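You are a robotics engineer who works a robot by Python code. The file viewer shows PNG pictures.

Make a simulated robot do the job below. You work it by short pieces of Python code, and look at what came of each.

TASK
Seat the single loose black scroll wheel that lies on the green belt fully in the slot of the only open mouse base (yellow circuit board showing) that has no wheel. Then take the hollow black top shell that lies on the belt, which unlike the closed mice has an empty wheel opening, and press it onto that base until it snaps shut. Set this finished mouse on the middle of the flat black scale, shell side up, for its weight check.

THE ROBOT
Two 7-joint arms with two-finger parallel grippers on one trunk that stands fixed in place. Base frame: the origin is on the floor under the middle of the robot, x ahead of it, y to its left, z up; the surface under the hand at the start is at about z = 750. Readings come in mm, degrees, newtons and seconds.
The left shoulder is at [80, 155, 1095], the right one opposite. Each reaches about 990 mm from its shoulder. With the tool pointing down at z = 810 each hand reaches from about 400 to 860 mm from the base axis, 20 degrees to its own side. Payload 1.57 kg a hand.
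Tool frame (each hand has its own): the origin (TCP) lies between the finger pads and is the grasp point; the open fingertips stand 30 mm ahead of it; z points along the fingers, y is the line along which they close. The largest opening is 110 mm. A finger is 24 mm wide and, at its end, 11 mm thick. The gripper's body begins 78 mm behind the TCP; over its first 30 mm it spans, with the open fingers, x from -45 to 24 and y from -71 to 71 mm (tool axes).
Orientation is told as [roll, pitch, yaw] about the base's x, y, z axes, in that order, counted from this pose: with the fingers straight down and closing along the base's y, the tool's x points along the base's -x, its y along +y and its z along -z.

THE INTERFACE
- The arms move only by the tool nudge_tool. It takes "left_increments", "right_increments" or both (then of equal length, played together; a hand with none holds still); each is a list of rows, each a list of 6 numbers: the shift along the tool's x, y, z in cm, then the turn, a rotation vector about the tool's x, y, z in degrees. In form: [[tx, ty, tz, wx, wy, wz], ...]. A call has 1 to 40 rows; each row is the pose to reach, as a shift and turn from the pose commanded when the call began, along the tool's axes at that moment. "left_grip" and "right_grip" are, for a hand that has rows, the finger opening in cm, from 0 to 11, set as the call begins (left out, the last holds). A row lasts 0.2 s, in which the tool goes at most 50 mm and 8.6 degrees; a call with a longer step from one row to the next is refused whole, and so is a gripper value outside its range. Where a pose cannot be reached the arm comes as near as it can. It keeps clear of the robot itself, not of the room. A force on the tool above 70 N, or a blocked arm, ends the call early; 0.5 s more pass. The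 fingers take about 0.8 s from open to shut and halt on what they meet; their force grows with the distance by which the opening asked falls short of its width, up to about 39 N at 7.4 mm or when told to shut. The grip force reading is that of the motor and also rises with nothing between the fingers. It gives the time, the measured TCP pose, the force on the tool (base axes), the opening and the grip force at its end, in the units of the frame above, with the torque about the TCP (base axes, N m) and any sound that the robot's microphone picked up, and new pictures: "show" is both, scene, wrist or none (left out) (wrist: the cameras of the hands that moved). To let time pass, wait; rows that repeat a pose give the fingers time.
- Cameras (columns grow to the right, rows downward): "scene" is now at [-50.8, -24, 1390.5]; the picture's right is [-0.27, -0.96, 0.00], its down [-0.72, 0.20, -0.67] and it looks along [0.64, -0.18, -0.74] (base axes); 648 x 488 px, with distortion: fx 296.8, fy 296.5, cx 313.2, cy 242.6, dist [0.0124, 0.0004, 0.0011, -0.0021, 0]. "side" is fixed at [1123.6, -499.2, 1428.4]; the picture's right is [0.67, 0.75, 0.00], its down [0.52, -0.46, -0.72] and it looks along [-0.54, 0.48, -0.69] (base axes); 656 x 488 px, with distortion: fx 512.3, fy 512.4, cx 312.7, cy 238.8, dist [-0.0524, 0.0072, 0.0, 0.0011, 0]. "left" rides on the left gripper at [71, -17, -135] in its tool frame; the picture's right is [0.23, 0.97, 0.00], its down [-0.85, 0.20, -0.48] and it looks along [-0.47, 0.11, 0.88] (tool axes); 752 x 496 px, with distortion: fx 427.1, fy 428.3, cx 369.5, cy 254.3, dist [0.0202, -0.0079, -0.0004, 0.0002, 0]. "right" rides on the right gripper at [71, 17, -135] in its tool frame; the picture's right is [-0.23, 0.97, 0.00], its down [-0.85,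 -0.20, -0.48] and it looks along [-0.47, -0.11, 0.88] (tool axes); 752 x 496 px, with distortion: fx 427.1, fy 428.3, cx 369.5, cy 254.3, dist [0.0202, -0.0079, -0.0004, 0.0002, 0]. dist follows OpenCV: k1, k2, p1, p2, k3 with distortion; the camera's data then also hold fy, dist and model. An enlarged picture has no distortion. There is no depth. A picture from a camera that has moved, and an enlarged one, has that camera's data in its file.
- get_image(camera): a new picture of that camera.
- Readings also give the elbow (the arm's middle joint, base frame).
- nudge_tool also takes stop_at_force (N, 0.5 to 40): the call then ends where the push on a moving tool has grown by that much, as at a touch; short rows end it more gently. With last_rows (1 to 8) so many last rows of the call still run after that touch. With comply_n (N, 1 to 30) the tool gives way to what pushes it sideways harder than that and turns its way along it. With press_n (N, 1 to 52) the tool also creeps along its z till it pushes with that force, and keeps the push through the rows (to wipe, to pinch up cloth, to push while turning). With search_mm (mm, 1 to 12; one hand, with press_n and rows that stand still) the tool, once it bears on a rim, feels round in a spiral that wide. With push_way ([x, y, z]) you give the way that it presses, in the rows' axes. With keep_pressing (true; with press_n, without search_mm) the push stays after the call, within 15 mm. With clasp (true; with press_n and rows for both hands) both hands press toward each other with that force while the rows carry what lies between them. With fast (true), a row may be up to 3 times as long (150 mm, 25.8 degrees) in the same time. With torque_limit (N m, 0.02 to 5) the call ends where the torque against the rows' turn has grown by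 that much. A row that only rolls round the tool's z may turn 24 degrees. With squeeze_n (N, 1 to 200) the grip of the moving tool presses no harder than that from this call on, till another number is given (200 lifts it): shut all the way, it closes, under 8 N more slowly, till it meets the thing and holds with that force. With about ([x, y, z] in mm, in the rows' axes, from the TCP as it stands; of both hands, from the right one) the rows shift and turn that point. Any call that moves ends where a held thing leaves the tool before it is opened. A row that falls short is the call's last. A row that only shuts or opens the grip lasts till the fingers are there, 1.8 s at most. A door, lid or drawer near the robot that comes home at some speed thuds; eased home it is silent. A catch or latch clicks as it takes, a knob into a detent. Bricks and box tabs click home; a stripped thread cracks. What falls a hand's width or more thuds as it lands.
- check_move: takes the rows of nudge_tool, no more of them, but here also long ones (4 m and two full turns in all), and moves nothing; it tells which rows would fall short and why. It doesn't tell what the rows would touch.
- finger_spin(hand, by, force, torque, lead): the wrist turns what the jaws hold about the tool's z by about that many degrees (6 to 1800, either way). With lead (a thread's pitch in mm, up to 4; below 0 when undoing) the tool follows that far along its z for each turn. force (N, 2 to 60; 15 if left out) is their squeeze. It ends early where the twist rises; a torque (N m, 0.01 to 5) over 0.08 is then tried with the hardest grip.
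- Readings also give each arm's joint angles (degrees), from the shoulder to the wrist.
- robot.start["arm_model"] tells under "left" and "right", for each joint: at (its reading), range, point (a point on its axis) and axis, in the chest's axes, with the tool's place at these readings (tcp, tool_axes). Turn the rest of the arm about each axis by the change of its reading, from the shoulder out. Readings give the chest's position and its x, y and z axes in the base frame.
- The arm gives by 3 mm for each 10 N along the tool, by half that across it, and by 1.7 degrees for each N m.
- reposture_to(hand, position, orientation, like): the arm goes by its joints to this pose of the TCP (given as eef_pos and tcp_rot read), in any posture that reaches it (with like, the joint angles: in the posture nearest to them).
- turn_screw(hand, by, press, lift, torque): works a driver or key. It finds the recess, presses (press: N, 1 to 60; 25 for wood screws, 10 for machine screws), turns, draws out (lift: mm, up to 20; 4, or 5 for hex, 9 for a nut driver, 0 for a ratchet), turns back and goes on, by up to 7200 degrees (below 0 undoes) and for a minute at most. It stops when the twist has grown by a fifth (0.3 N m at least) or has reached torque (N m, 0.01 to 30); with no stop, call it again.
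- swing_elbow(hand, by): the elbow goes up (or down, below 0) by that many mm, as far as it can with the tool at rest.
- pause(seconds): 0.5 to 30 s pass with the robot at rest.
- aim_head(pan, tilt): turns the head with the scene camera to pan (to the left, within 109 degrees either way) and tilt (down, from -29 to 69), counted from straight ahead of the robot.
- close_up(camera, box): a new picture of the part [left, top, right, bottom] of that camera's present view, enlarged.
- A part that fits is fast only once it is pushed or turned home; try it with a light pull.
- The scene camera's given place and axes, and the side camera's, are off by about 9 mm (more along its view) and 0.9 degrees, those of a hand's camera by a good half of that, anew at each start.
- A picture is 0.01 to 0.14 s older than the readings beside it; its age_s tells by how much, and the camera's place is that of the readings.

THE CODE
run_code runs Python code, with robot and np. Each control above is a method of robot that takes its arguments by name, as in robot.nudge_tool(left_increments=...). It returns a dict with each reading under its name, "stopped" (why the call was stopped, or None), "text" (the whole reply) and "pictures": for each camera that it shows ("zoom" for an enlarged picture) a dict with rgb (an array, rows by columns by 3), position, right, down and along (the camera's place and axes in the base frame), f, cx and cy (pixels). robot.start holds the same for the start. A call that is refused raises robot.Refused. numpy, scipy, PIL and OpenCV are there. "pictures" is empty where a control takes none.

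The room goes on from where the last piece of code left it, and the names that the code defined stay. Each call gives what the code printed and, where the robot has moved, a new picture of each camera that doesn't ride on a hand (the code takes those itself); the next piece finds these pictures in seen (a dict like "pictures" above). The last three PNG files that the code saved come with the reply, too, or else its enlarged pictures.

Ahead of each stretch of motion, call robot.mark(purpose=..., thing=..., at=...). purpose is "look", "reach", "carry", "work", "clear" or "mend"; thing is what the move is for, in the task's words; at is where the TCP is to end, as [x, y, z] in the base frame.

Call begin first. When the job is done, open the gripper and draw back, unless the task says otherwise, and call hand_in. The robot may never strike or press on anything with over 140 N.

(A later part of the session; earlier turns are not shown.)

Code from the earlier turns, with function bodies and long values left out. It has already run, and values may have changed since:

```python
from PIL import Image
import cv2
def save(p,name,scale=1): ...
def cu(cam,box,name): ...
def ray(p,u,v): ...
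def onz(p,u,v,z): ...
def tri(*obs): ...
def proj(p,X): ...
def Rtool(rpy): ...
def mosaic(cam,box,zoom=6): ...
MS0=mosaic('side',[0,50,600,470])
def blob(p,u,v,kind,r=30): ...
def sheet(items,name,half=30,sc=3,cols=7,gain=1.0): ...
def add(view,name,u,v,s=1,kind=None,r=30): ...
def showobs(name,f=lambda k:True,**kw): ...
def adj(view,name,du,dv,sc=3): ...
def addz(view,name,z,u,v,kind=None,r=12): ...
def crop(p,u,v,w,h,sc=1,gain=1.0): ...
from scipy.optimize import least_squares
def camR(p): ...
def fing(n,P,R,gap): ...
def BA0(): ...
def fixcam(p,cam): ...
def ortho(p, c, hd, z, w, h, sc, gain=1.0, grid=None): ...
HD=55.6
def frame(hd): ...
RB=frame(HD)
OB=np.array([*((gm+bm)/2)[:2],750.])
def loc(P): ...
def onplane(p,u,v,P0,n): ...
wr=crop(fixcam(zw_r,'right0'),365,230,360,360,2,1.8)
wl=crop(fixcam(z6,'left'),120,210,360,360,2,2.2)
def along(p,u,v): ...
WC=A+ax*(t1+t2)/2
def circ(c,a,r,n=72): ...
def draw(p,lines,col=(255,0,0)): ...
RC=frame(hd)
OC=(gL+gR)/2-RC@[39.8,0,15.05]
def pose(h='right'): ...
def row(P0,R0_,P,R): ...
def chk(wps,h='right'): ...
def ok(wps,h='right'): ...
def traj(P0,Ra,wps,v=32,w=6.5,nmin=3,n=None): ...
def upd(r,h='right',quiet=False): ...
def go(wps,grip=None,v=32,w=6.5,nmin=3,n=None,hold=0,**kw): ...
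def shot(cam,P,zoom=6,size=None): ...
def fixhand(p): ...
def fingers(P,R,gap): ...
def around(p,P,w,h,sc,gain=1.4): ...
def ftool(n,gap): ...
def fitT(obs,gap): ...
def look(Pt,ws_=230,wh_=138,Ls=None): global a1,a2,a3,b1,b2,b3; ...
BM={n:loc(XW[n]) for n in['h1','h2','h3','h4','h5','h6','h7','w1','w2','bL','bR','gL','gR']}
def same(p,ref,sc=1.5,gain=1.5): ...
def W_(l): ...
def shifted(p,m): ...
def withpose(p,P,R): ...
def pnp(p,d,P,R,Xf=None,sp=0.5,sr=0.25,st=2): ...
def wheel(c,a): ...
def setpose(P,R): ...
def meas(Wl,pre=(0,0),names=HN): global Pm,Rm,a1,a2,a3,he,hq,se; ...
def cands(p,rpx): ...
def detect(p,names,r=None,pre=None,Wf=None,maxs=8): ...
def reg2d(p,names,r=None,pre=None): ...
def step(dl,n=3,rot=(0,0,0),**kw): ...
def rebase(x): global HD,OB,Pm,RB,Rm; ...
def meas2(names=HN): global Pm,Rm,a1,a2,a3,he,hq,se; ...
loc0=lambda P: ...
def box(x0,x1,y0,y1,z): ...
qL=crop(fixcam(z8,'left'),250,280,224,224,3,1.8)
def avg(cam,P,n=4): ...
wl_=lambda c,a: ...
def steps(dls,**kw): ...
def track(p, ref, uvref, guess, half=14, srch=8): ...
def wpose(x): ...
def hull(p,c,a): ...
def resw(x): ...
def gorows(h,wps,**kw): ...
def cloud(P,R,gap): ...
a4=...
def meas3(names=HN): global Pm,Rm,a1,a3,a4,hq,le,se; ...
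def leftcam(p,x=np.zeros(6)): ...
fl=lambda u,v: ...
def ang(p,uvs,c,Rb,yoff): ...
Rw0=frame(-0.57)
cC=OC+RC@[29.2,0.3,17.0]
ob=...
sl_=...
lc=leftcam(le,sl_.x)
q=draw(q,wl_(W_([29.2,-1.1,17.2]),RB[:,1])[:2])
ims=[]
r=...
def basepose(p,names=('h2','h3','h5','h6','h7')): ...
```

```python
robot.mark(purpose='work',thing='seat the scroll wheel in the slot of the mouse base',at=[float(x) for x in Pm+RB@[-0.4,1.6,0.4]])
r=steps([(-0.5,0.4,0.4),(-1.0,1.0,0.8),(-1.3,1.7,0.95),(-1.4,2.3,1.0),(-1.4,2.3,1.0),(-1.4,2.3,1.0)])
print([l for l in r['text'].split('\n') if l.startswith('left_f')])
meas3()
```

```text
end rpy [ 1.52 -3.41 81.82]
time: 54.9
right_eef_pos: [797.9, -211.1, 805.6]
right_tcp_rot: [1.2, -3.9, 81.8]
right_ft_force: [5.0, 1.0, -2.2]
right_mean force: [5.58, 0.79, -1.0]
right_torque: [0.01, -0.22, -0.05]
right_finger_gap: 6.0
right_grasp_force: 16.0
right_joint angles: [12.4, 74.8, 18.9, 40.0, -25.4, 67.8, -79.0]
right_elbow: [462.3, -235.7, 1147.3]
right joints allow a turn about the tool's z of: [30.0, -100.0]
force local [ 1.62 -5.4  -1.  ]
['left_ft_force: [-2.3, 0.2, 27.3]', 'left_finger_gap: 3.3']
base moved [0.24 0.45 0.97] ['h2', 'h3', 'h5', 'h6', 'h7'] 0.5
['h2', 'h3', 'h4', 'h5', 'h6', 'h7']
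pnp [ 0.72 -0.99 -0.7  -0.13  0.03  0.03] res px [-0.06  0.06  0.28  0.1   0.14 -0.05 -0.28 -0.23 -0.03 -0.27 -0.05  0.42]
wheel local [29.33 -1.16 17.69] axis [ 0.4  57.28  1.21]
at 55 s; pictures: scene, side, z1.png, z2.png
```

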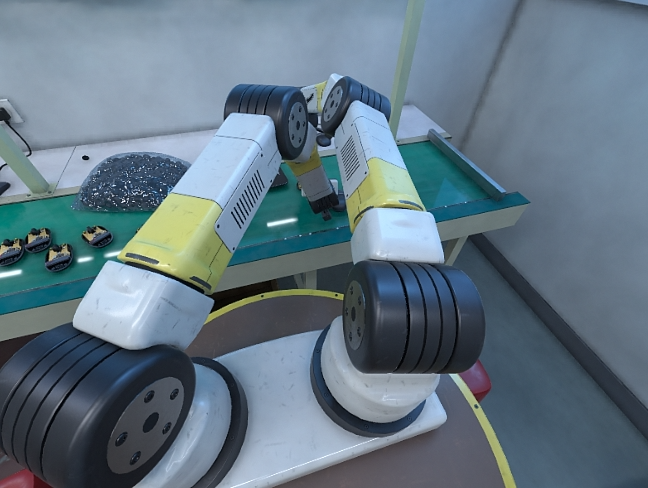

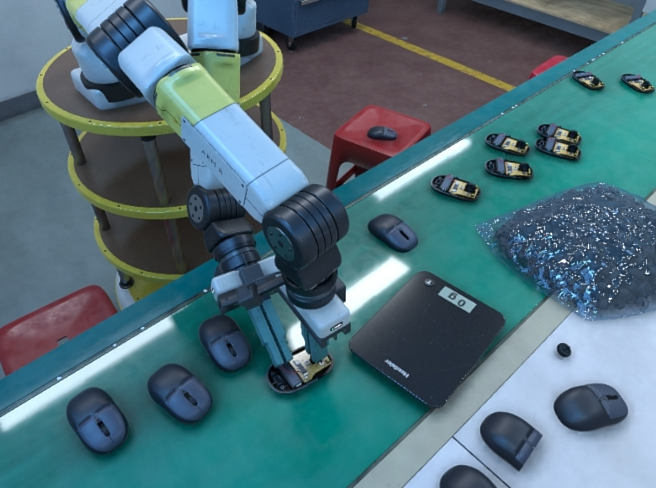

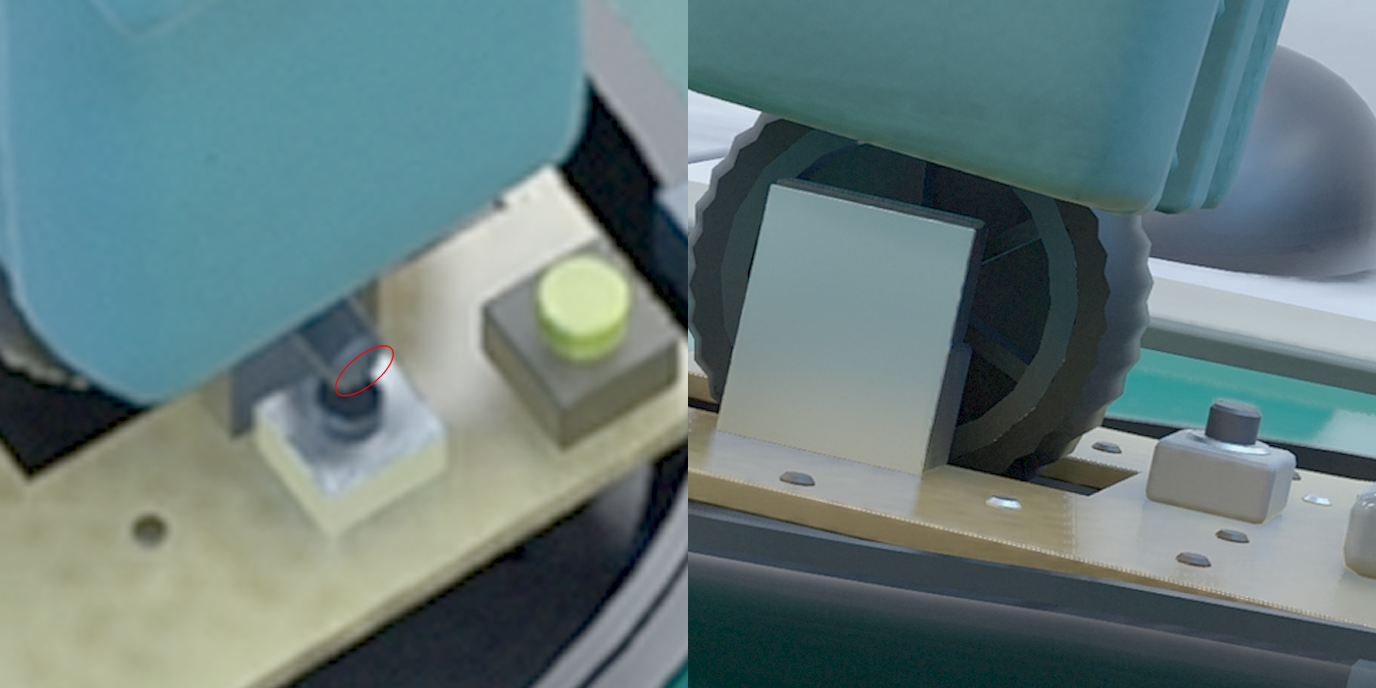

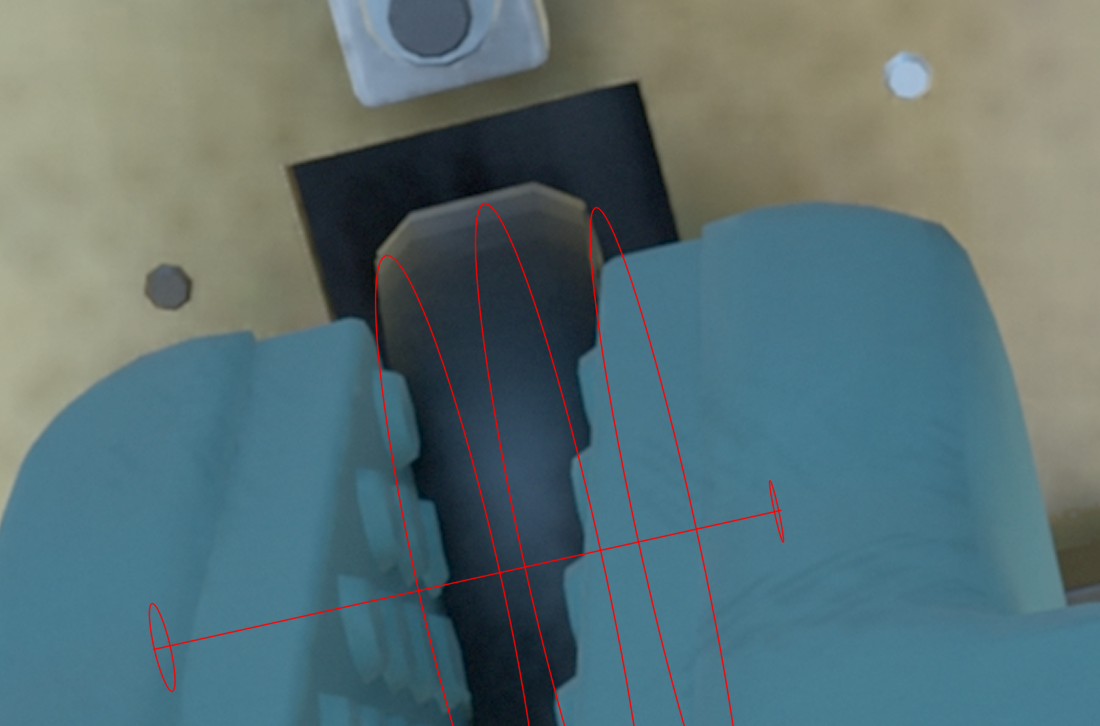

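```python
robot.mark(purpose='work',thing='press the scroll wheel home in the slot of the mouse base',at=[float(x) for x in Pm+RB@[0,1.2,-0.3]])
r=steps([(0.2,0,-0.2,.1,.6),(0.4,0,-0.5,.3,1.4),(0.5,0,-0.9,.5,2.2),(0.5,0.3,-1.7,.6,2.7),(0.5,1.0,-2.6,.7,3.0),(0.5,1.9,-3.4,.8,3.1),(0.5,2.8,-4.0,.9,3.2),(0.5,3.7,-4.2,1.0,3.3),(0.5,3.7,-4.2,1.0,3.3),(0.5,3.7,-4.2,1.0,3.3)],right_grip=0,squeeze_n=32)
print([l for l in r['text'].split('\n') if l.startswith('left_f')])
meas3()
```

```text
end rpy [ 4.52 -3.73 82.62]
time: 58.0
right_eef_pos: [798.1, -212.5, 804.0]
right_tcp_rot: [4.0, -3.9, 82.8]
right_ft_force: [8.2, -0.7, 6.8]
right_mean force: [8.03, -1.44, 6.39]
right_torque: [-0.02, -0.27, 0.04]
right_finger_gap: 5.5
right_grasp_force: 39.1
right_joint angles: [17.5, 84.0, 52.5, 29.9, -58.3, 81.6, -75.5]
right_elbow: [464.3, -244.3, 1102.1]
right joints allow a turn about the tool's z of: [90.0, -90.0]
force local [-0.35 -8.15  6.39]
['left_ft_force: [-2.3, -0.6, 28.1]', 'left_finger_gap: 3.3']
base moved [0.13 0.83 2.11] ['h2', 'h3', 'h5', 'h6', 'h7'] 0.61
['h2', 'h3', 'h4', 'h5', 'h6', 'h7']
pnp [ 0.54  0.5   0.4  -0.13  0.03  0.1 ] res px [-0.    0.02  0.2   0.21  0.16 -0.12 -0.3  -0.2  -0.02 -0.26 -0.06  0.38]
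wheel local [29.25 -1.21 17.25] axis [ 1.25 57.14  4.  ]
at 58 s; pictures: scene, side, z1.png, z2.png
```

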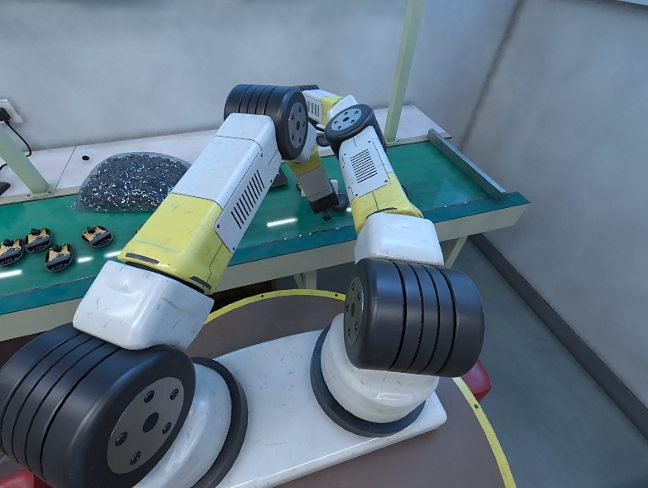

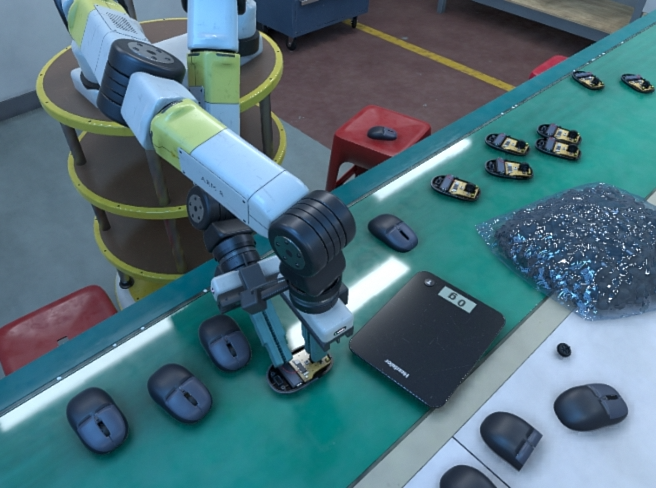

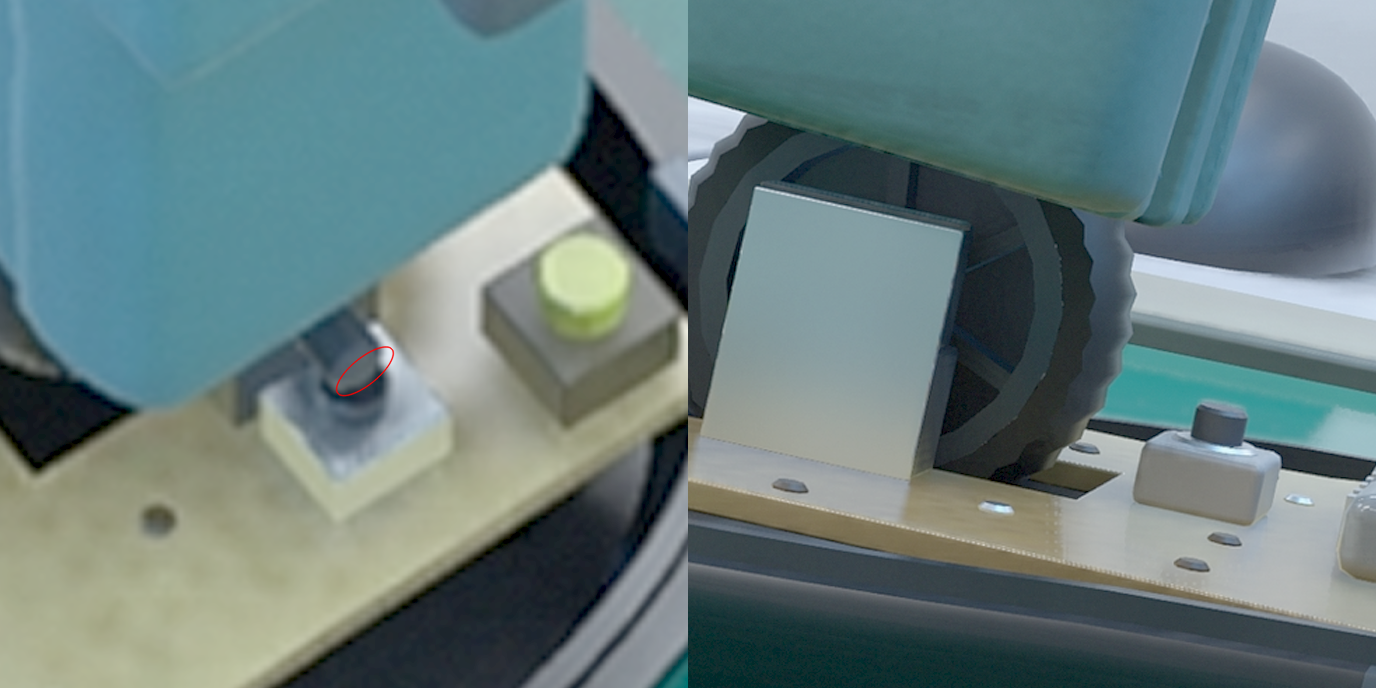

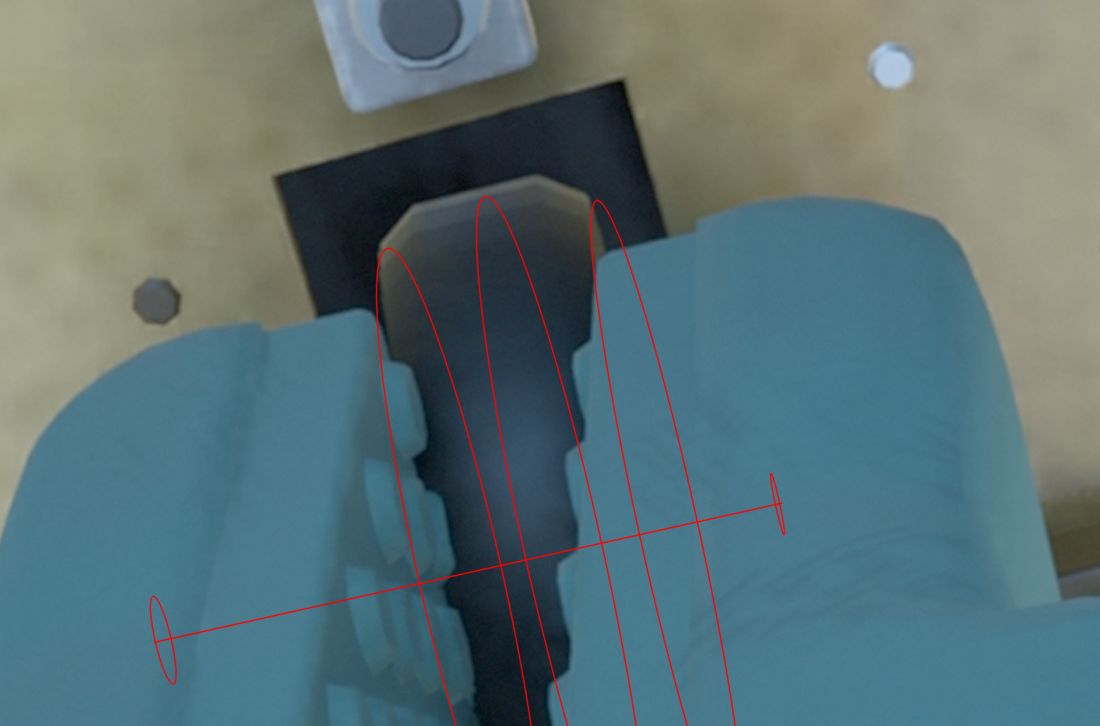

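```python
ob=[((34.1,9.5,21.85),fl(755,187)),((24.26,9.5,21.85),fl(960,232)),((34.1,9.5,9.83),fl(704,435)),((24.26,9.5,9.83),fl(908,480)),(BM['h4'],fl(790,485)),(BM['w1'],fl(996,508)),(BM['h2'],fl(1191,565)),(BM['h3'],fl(1225,540)),(BM['h5'],fl(1086,447))]
sl_=least_squares(lambda x:np.r_[np.concatenate([(proj(leftcam(le,x),W_(a))-b)/2 for a,b in ob]),x[:3]/3,x[3:]/.5],np.zeros(6));print(sl_.fun*2)
zz=[robot.close_up(camera='left',box=[432,178,557,261])['pictures']['zoom'] for _ in range(4)]
z_=zz[0];z_['rgb']=np.mean([q['rgb'] for q in zz],0).round().astype(np.uint8);lz=leftcam(z_,sl_.x)
def rect(p,y,sc=34,w=26):
    W=int(w*sc);src=np.float32([[0,0],[W,0],[W,W],[0,W]])
    dst=np.float32([proj(p,W_([29.2+(u-W/2)/sc,y,17-(v-W/2)/sc])) for u,v in src])
    im=cv2.warpPerspective(p['rgb'],cv2.getPerspectiveTransform(src,dst),(W,W),flags=cv2.INTER_CUBIC|cv2.WARP_INVERSE_MAP)
    im=np.clip(255*(im/110.)**0.6,0,255).astype(np.uint8)
    for a in range(0,360,60): cv2.line(im,(W//2,W//2),(int(W/2+8*sc*np.sin(np.radians(a))),int(W/2-8*sc*np.cos(np.radians(a)))),(255,0,0),1,cv2.LINE_AA)
    cv2.circle(im,(W//2,W//2),int(8.9*sc),(255,0,0),1,cv2.LINE_AA);return im
Image.fromarray(rect(lz,2.1)).save('z1.png')
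```

```text
[-1.9  -0.41 -0.77  1.59  0.98 -0.25  0.84  2.05 -0.86 -2.02  2.   -0.57
 -1.16  0.52  0.79  0.22  0.16 -1.15  0.39 -0.11 -0.18  1.52  1.32  0.92]
at 58 s; pictures: z1.png
```

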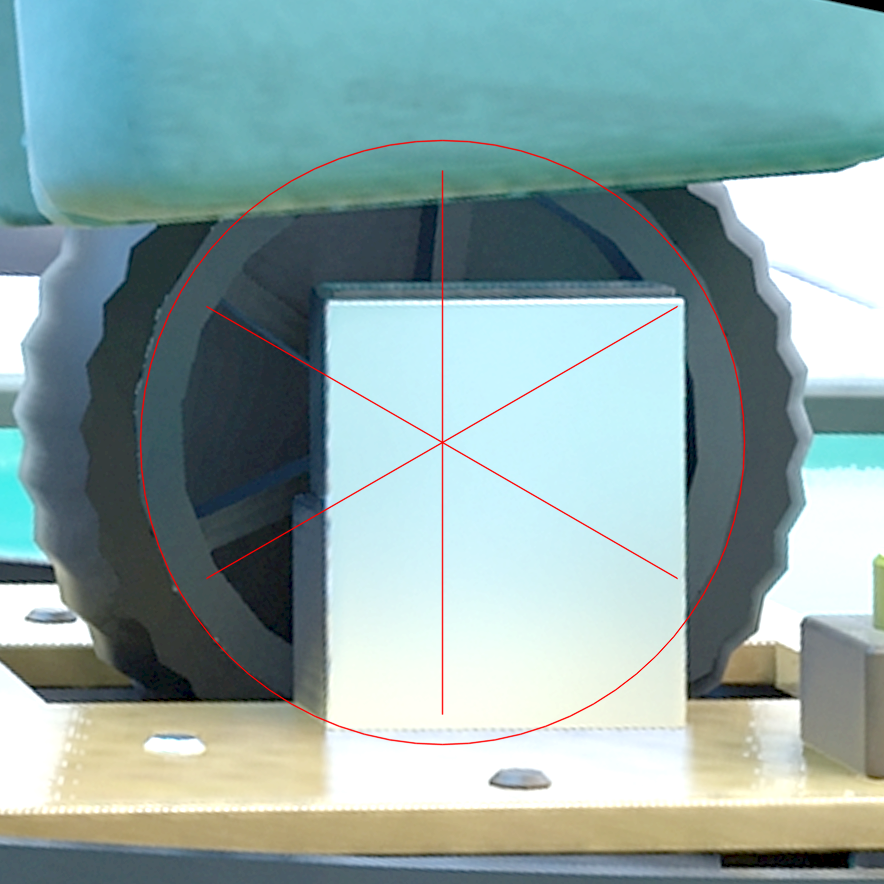

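```python
P,R=pose('left')
robot.mark(purpose='work',thing='hold the open mouse base still',at=[float(x) for x in P])
r=robot.nudge_tool(left_increments=[[0]*6]*3,press_n=42,push_way=[float(x) for x in R.T@[0,0,-1]],keep_pressing=True);upd(r,'left',quiet=True);print(r['left_ft_force'],r['right_ft_force'],r['stopped'])
robot.mark(purpose='work',thing='press the scroll wheel home in the slot of the mouse base',at=[float(x) for x in Pm+RB@[0,1.2,0]])
r=steps([(0,0.6,0,.6,-.2),(0,1.6,-0.2,1.2,-.4),(0.1,2.8,-0.4,1.6,-.5),(0.2,4.0,-0.7,1.9,-.5),(0.3,5.2,-1.0,2.2,-.5),(0.3,6.0,-1.2,2.4,-.5),(0.3,6.0,-1.2,2.4,-.5),(0.3,6.0,-1.2,2.4,-.5)])
print([l for l in r['text'].split('\n') if l.startswith('left_f')])
meas3()
```

```text
[-8.0, 3.2, 40.9] [7.3, -2.1, 6.4] None
end rpy [ 3.52 -3.78 85.33]
time: 60.4
right_eef_pos: [793.4, -212.0, 804.1]
right_tcp_rot: [3.0, -3.9, 85.0]
right_ft_force: [14.0, -1.4, 6.8]
right_mean force: [14.64, -1.44, 6.76]
right_torque: [-0.03, -0.5, 0.17]
right_finger_gap: 5.5
right_grasp_force: 39.2
right_joint angles: [19.5, 82.4, 52.3, 35.5, -58.6, 79.3, -75.2]
right_elbow: [459.8, -261.2, 1108.3]
right joints allow a turn about the tool's z of: [250.0, -90.0]
force local [ -0.01 -14.71   6.76]
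['left_ft_force: [-8.6, 1.4, 41.4]', 'left_finger_gap: 3.4']
base moved [0.19 1.32 3.21] ['h2', 'h3', 'h5', 'h6', 'h7'] 0.84
['h2', 'h3', 'h4', 'h5', 'h6', 'h7']
pnp [ 1.18  0.63  0.4  -0.11  0.06  0.14] res px [-0.15  0.06  0.2   0.16  0.29 -0.01 -0.14 -0.33 -0.01 -0.32 -0.12  0.42]
wheel local [29.23 -0.61 17.32] axis [ 2.29 57.17  3.04]
at 60 s; pictures: scene, side, z1.png, z2.png
```

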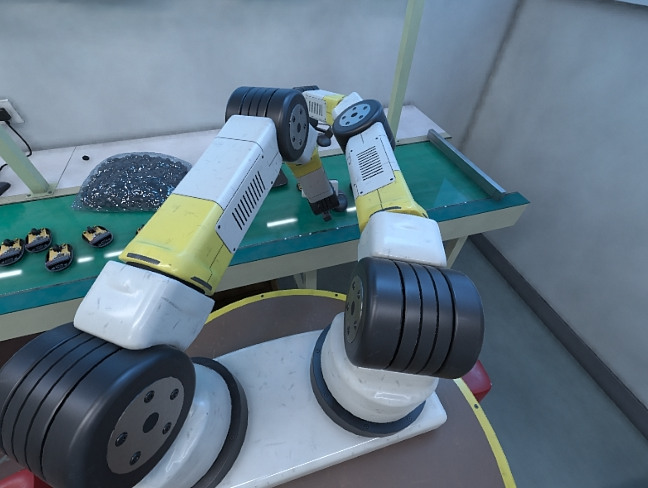

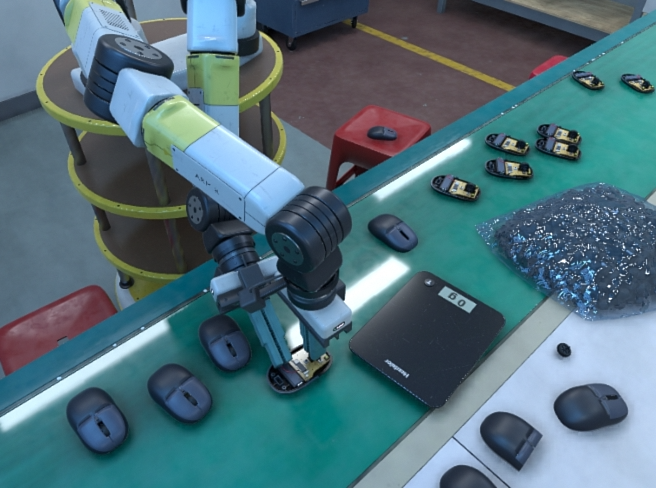

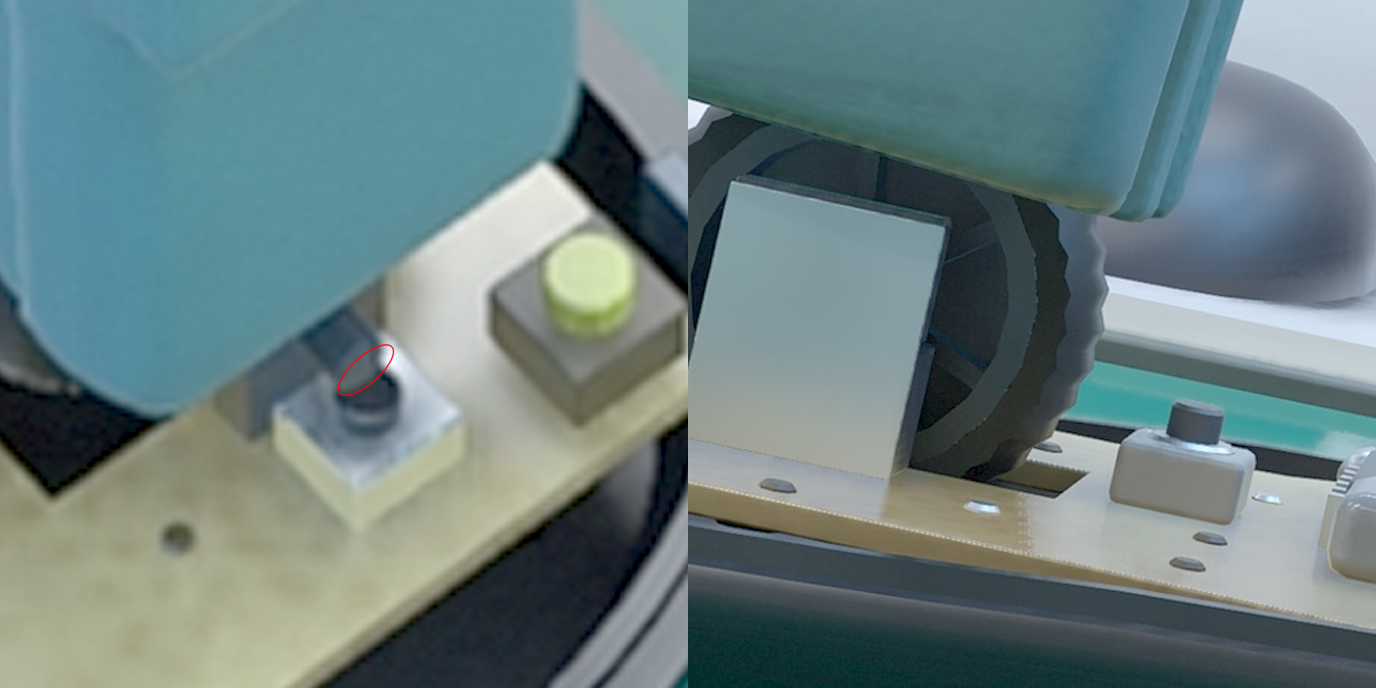

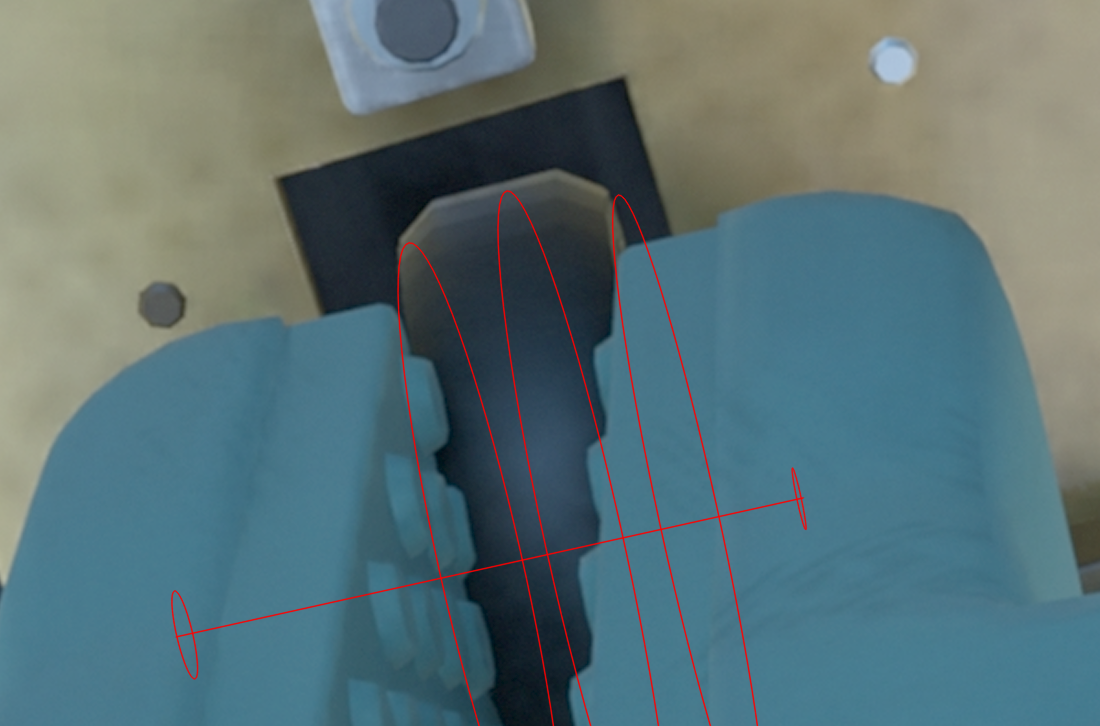

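```python
robot.mark(purpose='work',thing='press the scroll wheel home in the slot of the mouse base',at=[float(x) for x in Pm+RB@[0,0.7,0]])
r=steps([(0,0.2,0,.9),(0,0.5,0,1.9),(0,0.9,0,2.7),(0,1.2,0,3.1),(0,1.2,0,3.1),(0,1.2,0,3.1)])
print([l for l in r['text'].split('\n') if l.startswith('left_f')])
meas3()
```

```text
end rpy [ 3.05 -3.78 88.24]
time: 61.7
right_eef_pos: [791.5, -210.0, 804.8]
right_tcp_rot: [3.5, -3.8, 88.2]
right_ft_force: [12.8, -1.0, 7.7]
right_mean force: [13.13, -1.17, 7.28]
right_torque: [-0.04, -0.44, 0.06]
right_finger_gap: 5.5
right_grasp_force: 38.9
right_joint angles: [19.1, 82.6, 52.2, 35.0, -58.7, 80.0, -78.4]
right_elbow: [461.9, -254.3, 1104.8]
right joints allow a turn about the tool's z of: [250.0, -90.0]
force local [ -0.63 -13.17   7.28]
['left_ft_force: [-8.5, 1.8, 41.5]', 'left_finger_gap: 3.4']
base moved [0.27 1.13 2.4 ] ['h2', 'h3', 'h5', 'h6', 'h7'] 0.82
['h2', 'h3', 'h4', 'h5', 'h6', 'h7']
pnp [ 1.11 -0.87 -0.34 -0.12  0.02 -0.02] res px [-0.03  0.15  0.27 -0.02  0.17 -0.07 -0.32 -0.2  -0.18 -0.23  0.05  0.45]
wheel local [29.23 -0.57 17.29] axis [ 1.62 57.17  3.51]
at 62 s; pictures: scene, side, z1.png, z2.png
```

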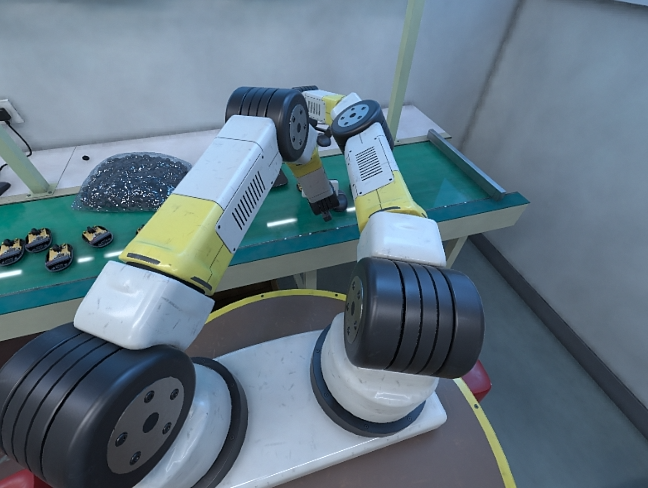

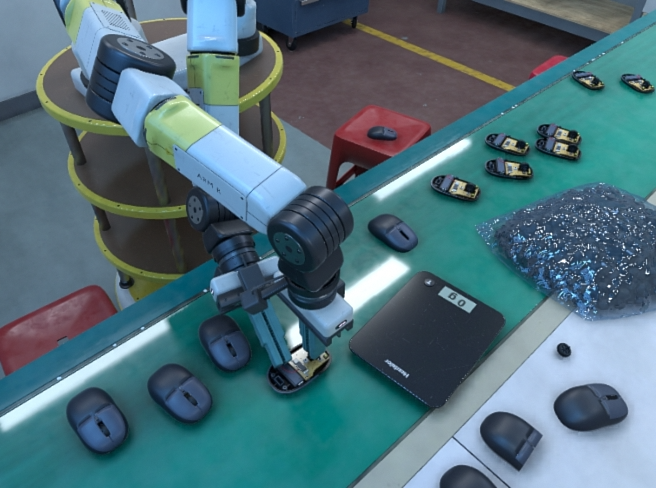

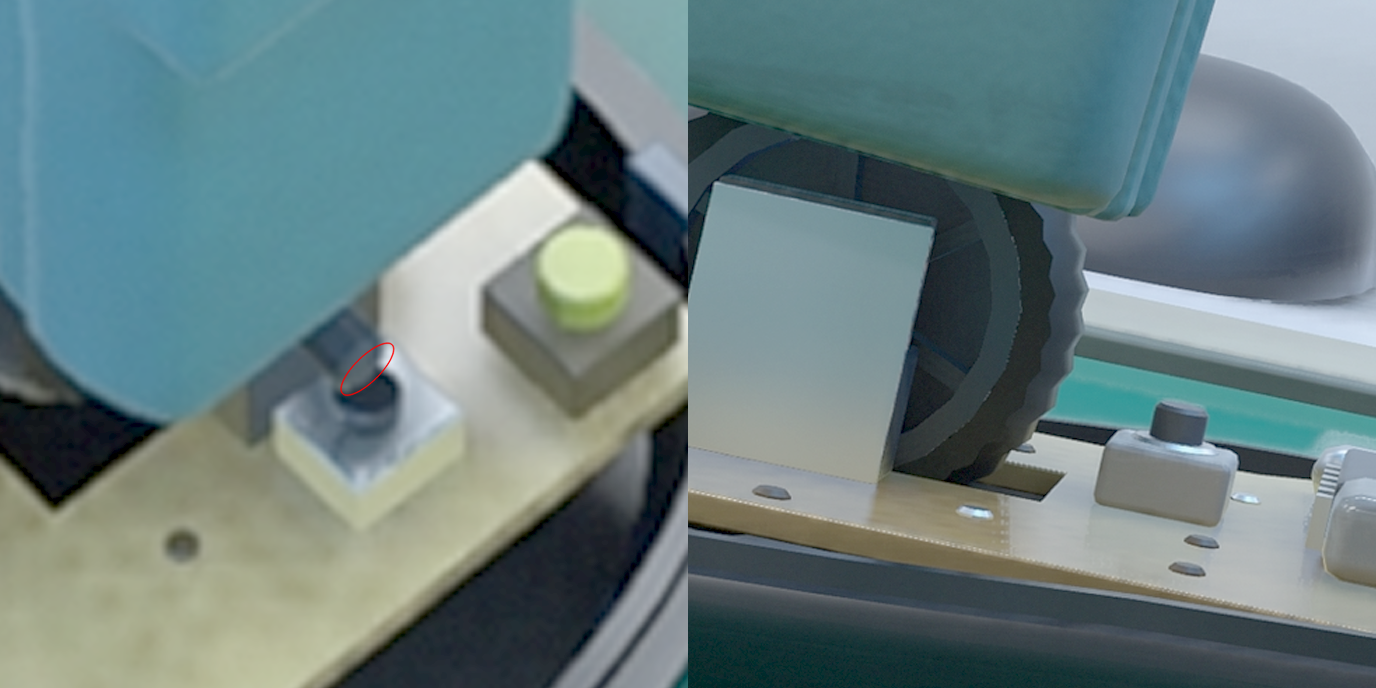

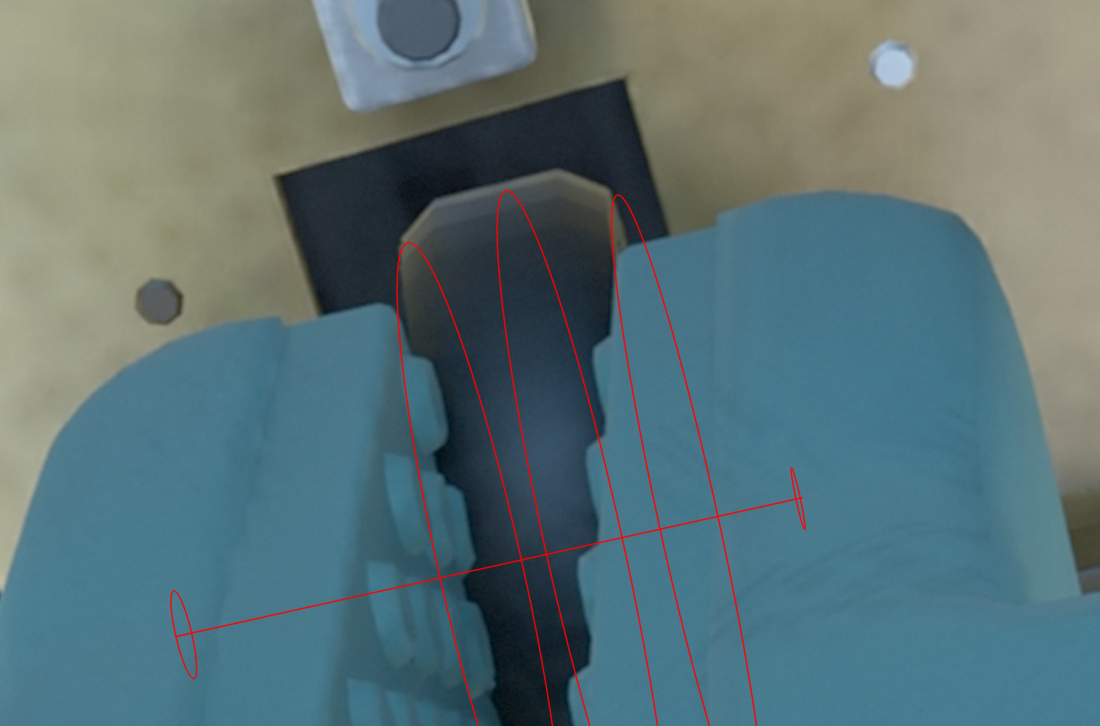

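```python
robot.mark(purpose='work',thing='check that the scroll wheel holds in the slot',at=[float(x) for x in Pm])
r=steps([(0,-0.6,0.9,.5,-.2),(0,-1.6,2.0,1.0,-.6),(0,-3.0,3.0,1.3,-1.1),(0,-4.6,3.5,1.4,-1.6),(0,-5.6,3.6,1.4,-2.0),(0,-5.6,3.6,1.4,-2.0),(0,-5.6,3.6,1.4,-2.0)])
print([l for l in r['text'].split('\n') if l.startswith('left_f')])
meas3()
```

```text
end rpy [ 1.51 -3.74 89.71]
time: 63.2
right_eef_pos: [790.4, -210.5, 802.9]
right_tcp_rot: [2.3, -3.8, 89.5]
right_ft_force: [-0.7, -2.4, 2.0]
right_mean force: [0.57, -1.36, 2.31]
right_torque: [-0.09, -0.02, 0.02]
right_finger_gap: 5.5
right_grasp_force: 39.1
right_joint angles: [20.4, 81.5, 52.0, 38.6, -59.0, 78.0, -78.1]
right_elbow: [458.9, -267.1, 1114.1]
right joints allow a turn about the tool's z of: [260.0, -90.0]
force local [-1.36 -0.57  2.31]
['left_ft_force: [-6.5, 0.5, 40.9]', 'left_finger_gap: 3.4']
base moved [0.11 0.12 1.33] ['h2', 'h3', 'h5', 'h6', 'h7'] 0.56
['h2', 'h3', 'h4', 'h5', 'h6', 'h7']
pnp [ 0.83 -0.15  1.55 -0.15 -0.01  0.22] res px [-0.08  0.04  0.25  0.18  0.2  -0.12 -0.24 -0.16 -0.   -0.29 -0.11  0.36]
wheel local [29.26 -0.71 17.24] axis [ 1.49 57.23  2.29]
at 63 s; pictures: scene, side, z1.png, z2.png
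```

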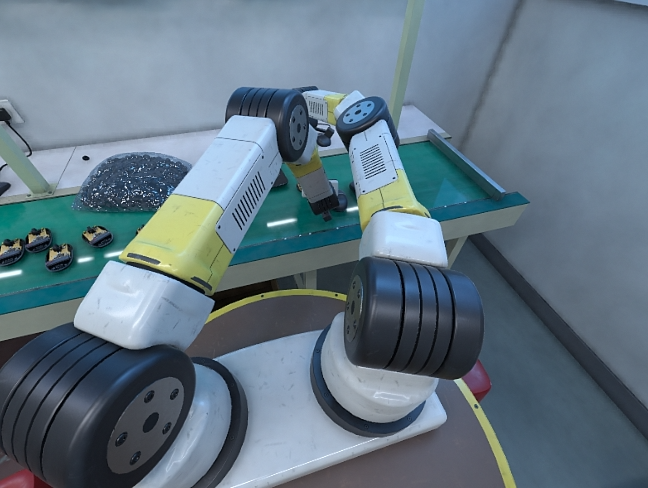

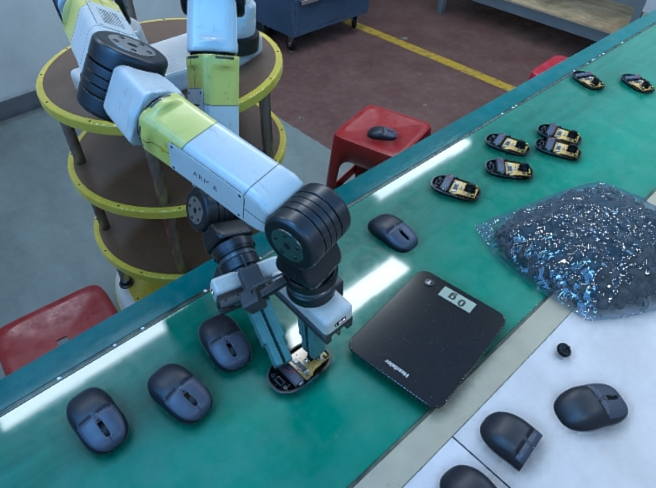

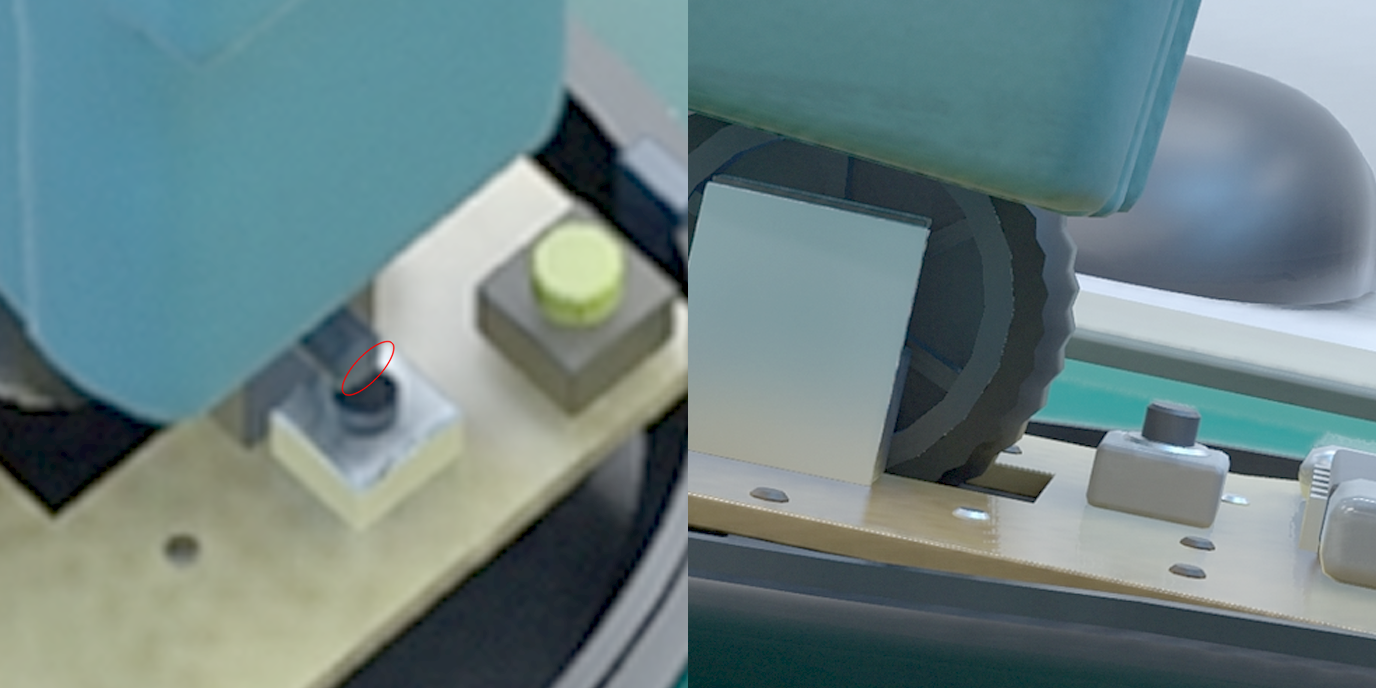

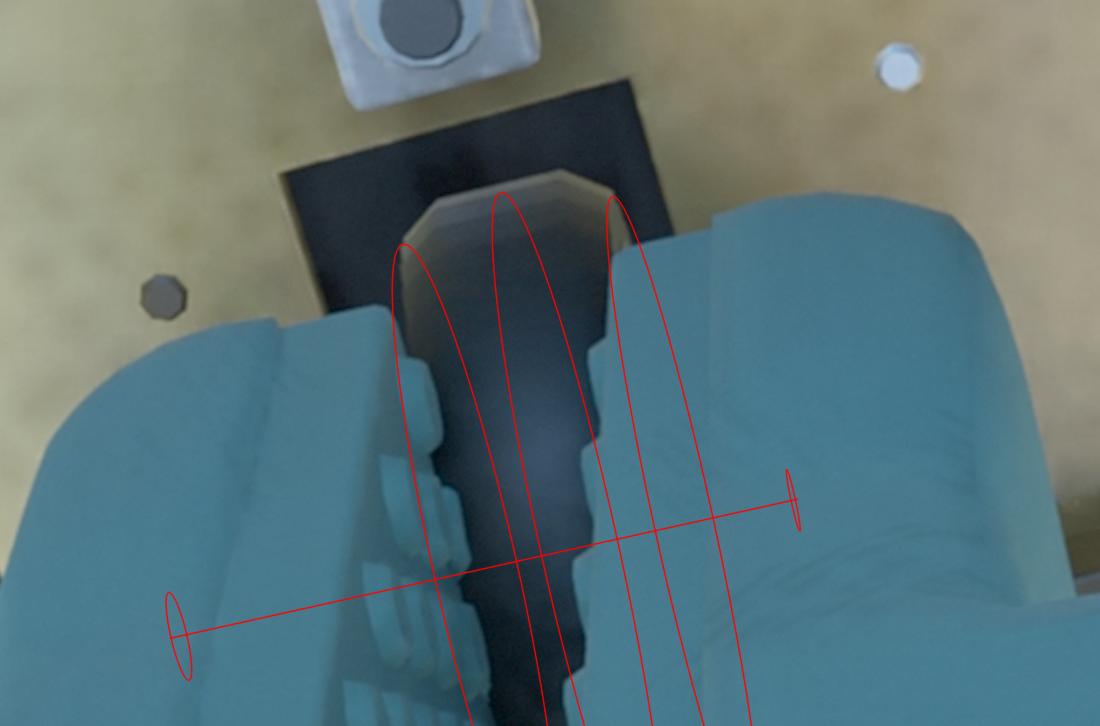

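```python
robot.mark(purpose='work',thing='press the scroll wheel home in the slot of the mouse base',at=[float(x) for x in Pm])
r=steps([(0,0,0.3),(0,0,0.6)],right_grip=2.6)
meas3()
g=avg('right',W_([29,0,17]),3);gq=around(g,W_([29.2,-1,16.5]),440,400,2.4,2.0)
save(draw(gq,wheel(W_([29.2,0,17.2]),RB[:,1])),'z2.png')
```

```text
end rpy [ 2.29 -3.65 89.72]
time: 64.8
right_eef_pos: [792.7, -211.9, 804.9]
right_tcp_rot: [2.3, -3.9, 89.5]
right_ft_force: [0.3, -0.2, 1.7]
right_torque: [0.04, 0.0, -0.01]
right_finger_gap: 26.3
right_grasp_force: 0.1
right_joint angles: [20.2, 81.7, 52.0, 37.8, -58.9, 78.2, -78.5]
right_elbow: [458.6, -262.9, 1111.5]
right joints allow a turn about the tool's z of: [260.0, -90.0]
force local [-0.21 -0.3   1.7 ]
base moved [-0.05 -0.57  0.12] ['h2', 'h3', 'h5', 'h6', 'h7'] 0.65
['h2', 'h3', 'h5', 'h6', 'h7']
pnp [-0.26  0.22 -0.75 -0.15  0.02  0.02] res px [ 0.05  0.09  0.24  0.01 -0.17 -0.36  0.02 -0.15 -0.13  0.42]
wheel local [28.33 -1.38 16.95] axis [ 1.81 57.22  2.32]
at 65 s; pictures: scene, side, z1.png, z2.png
```

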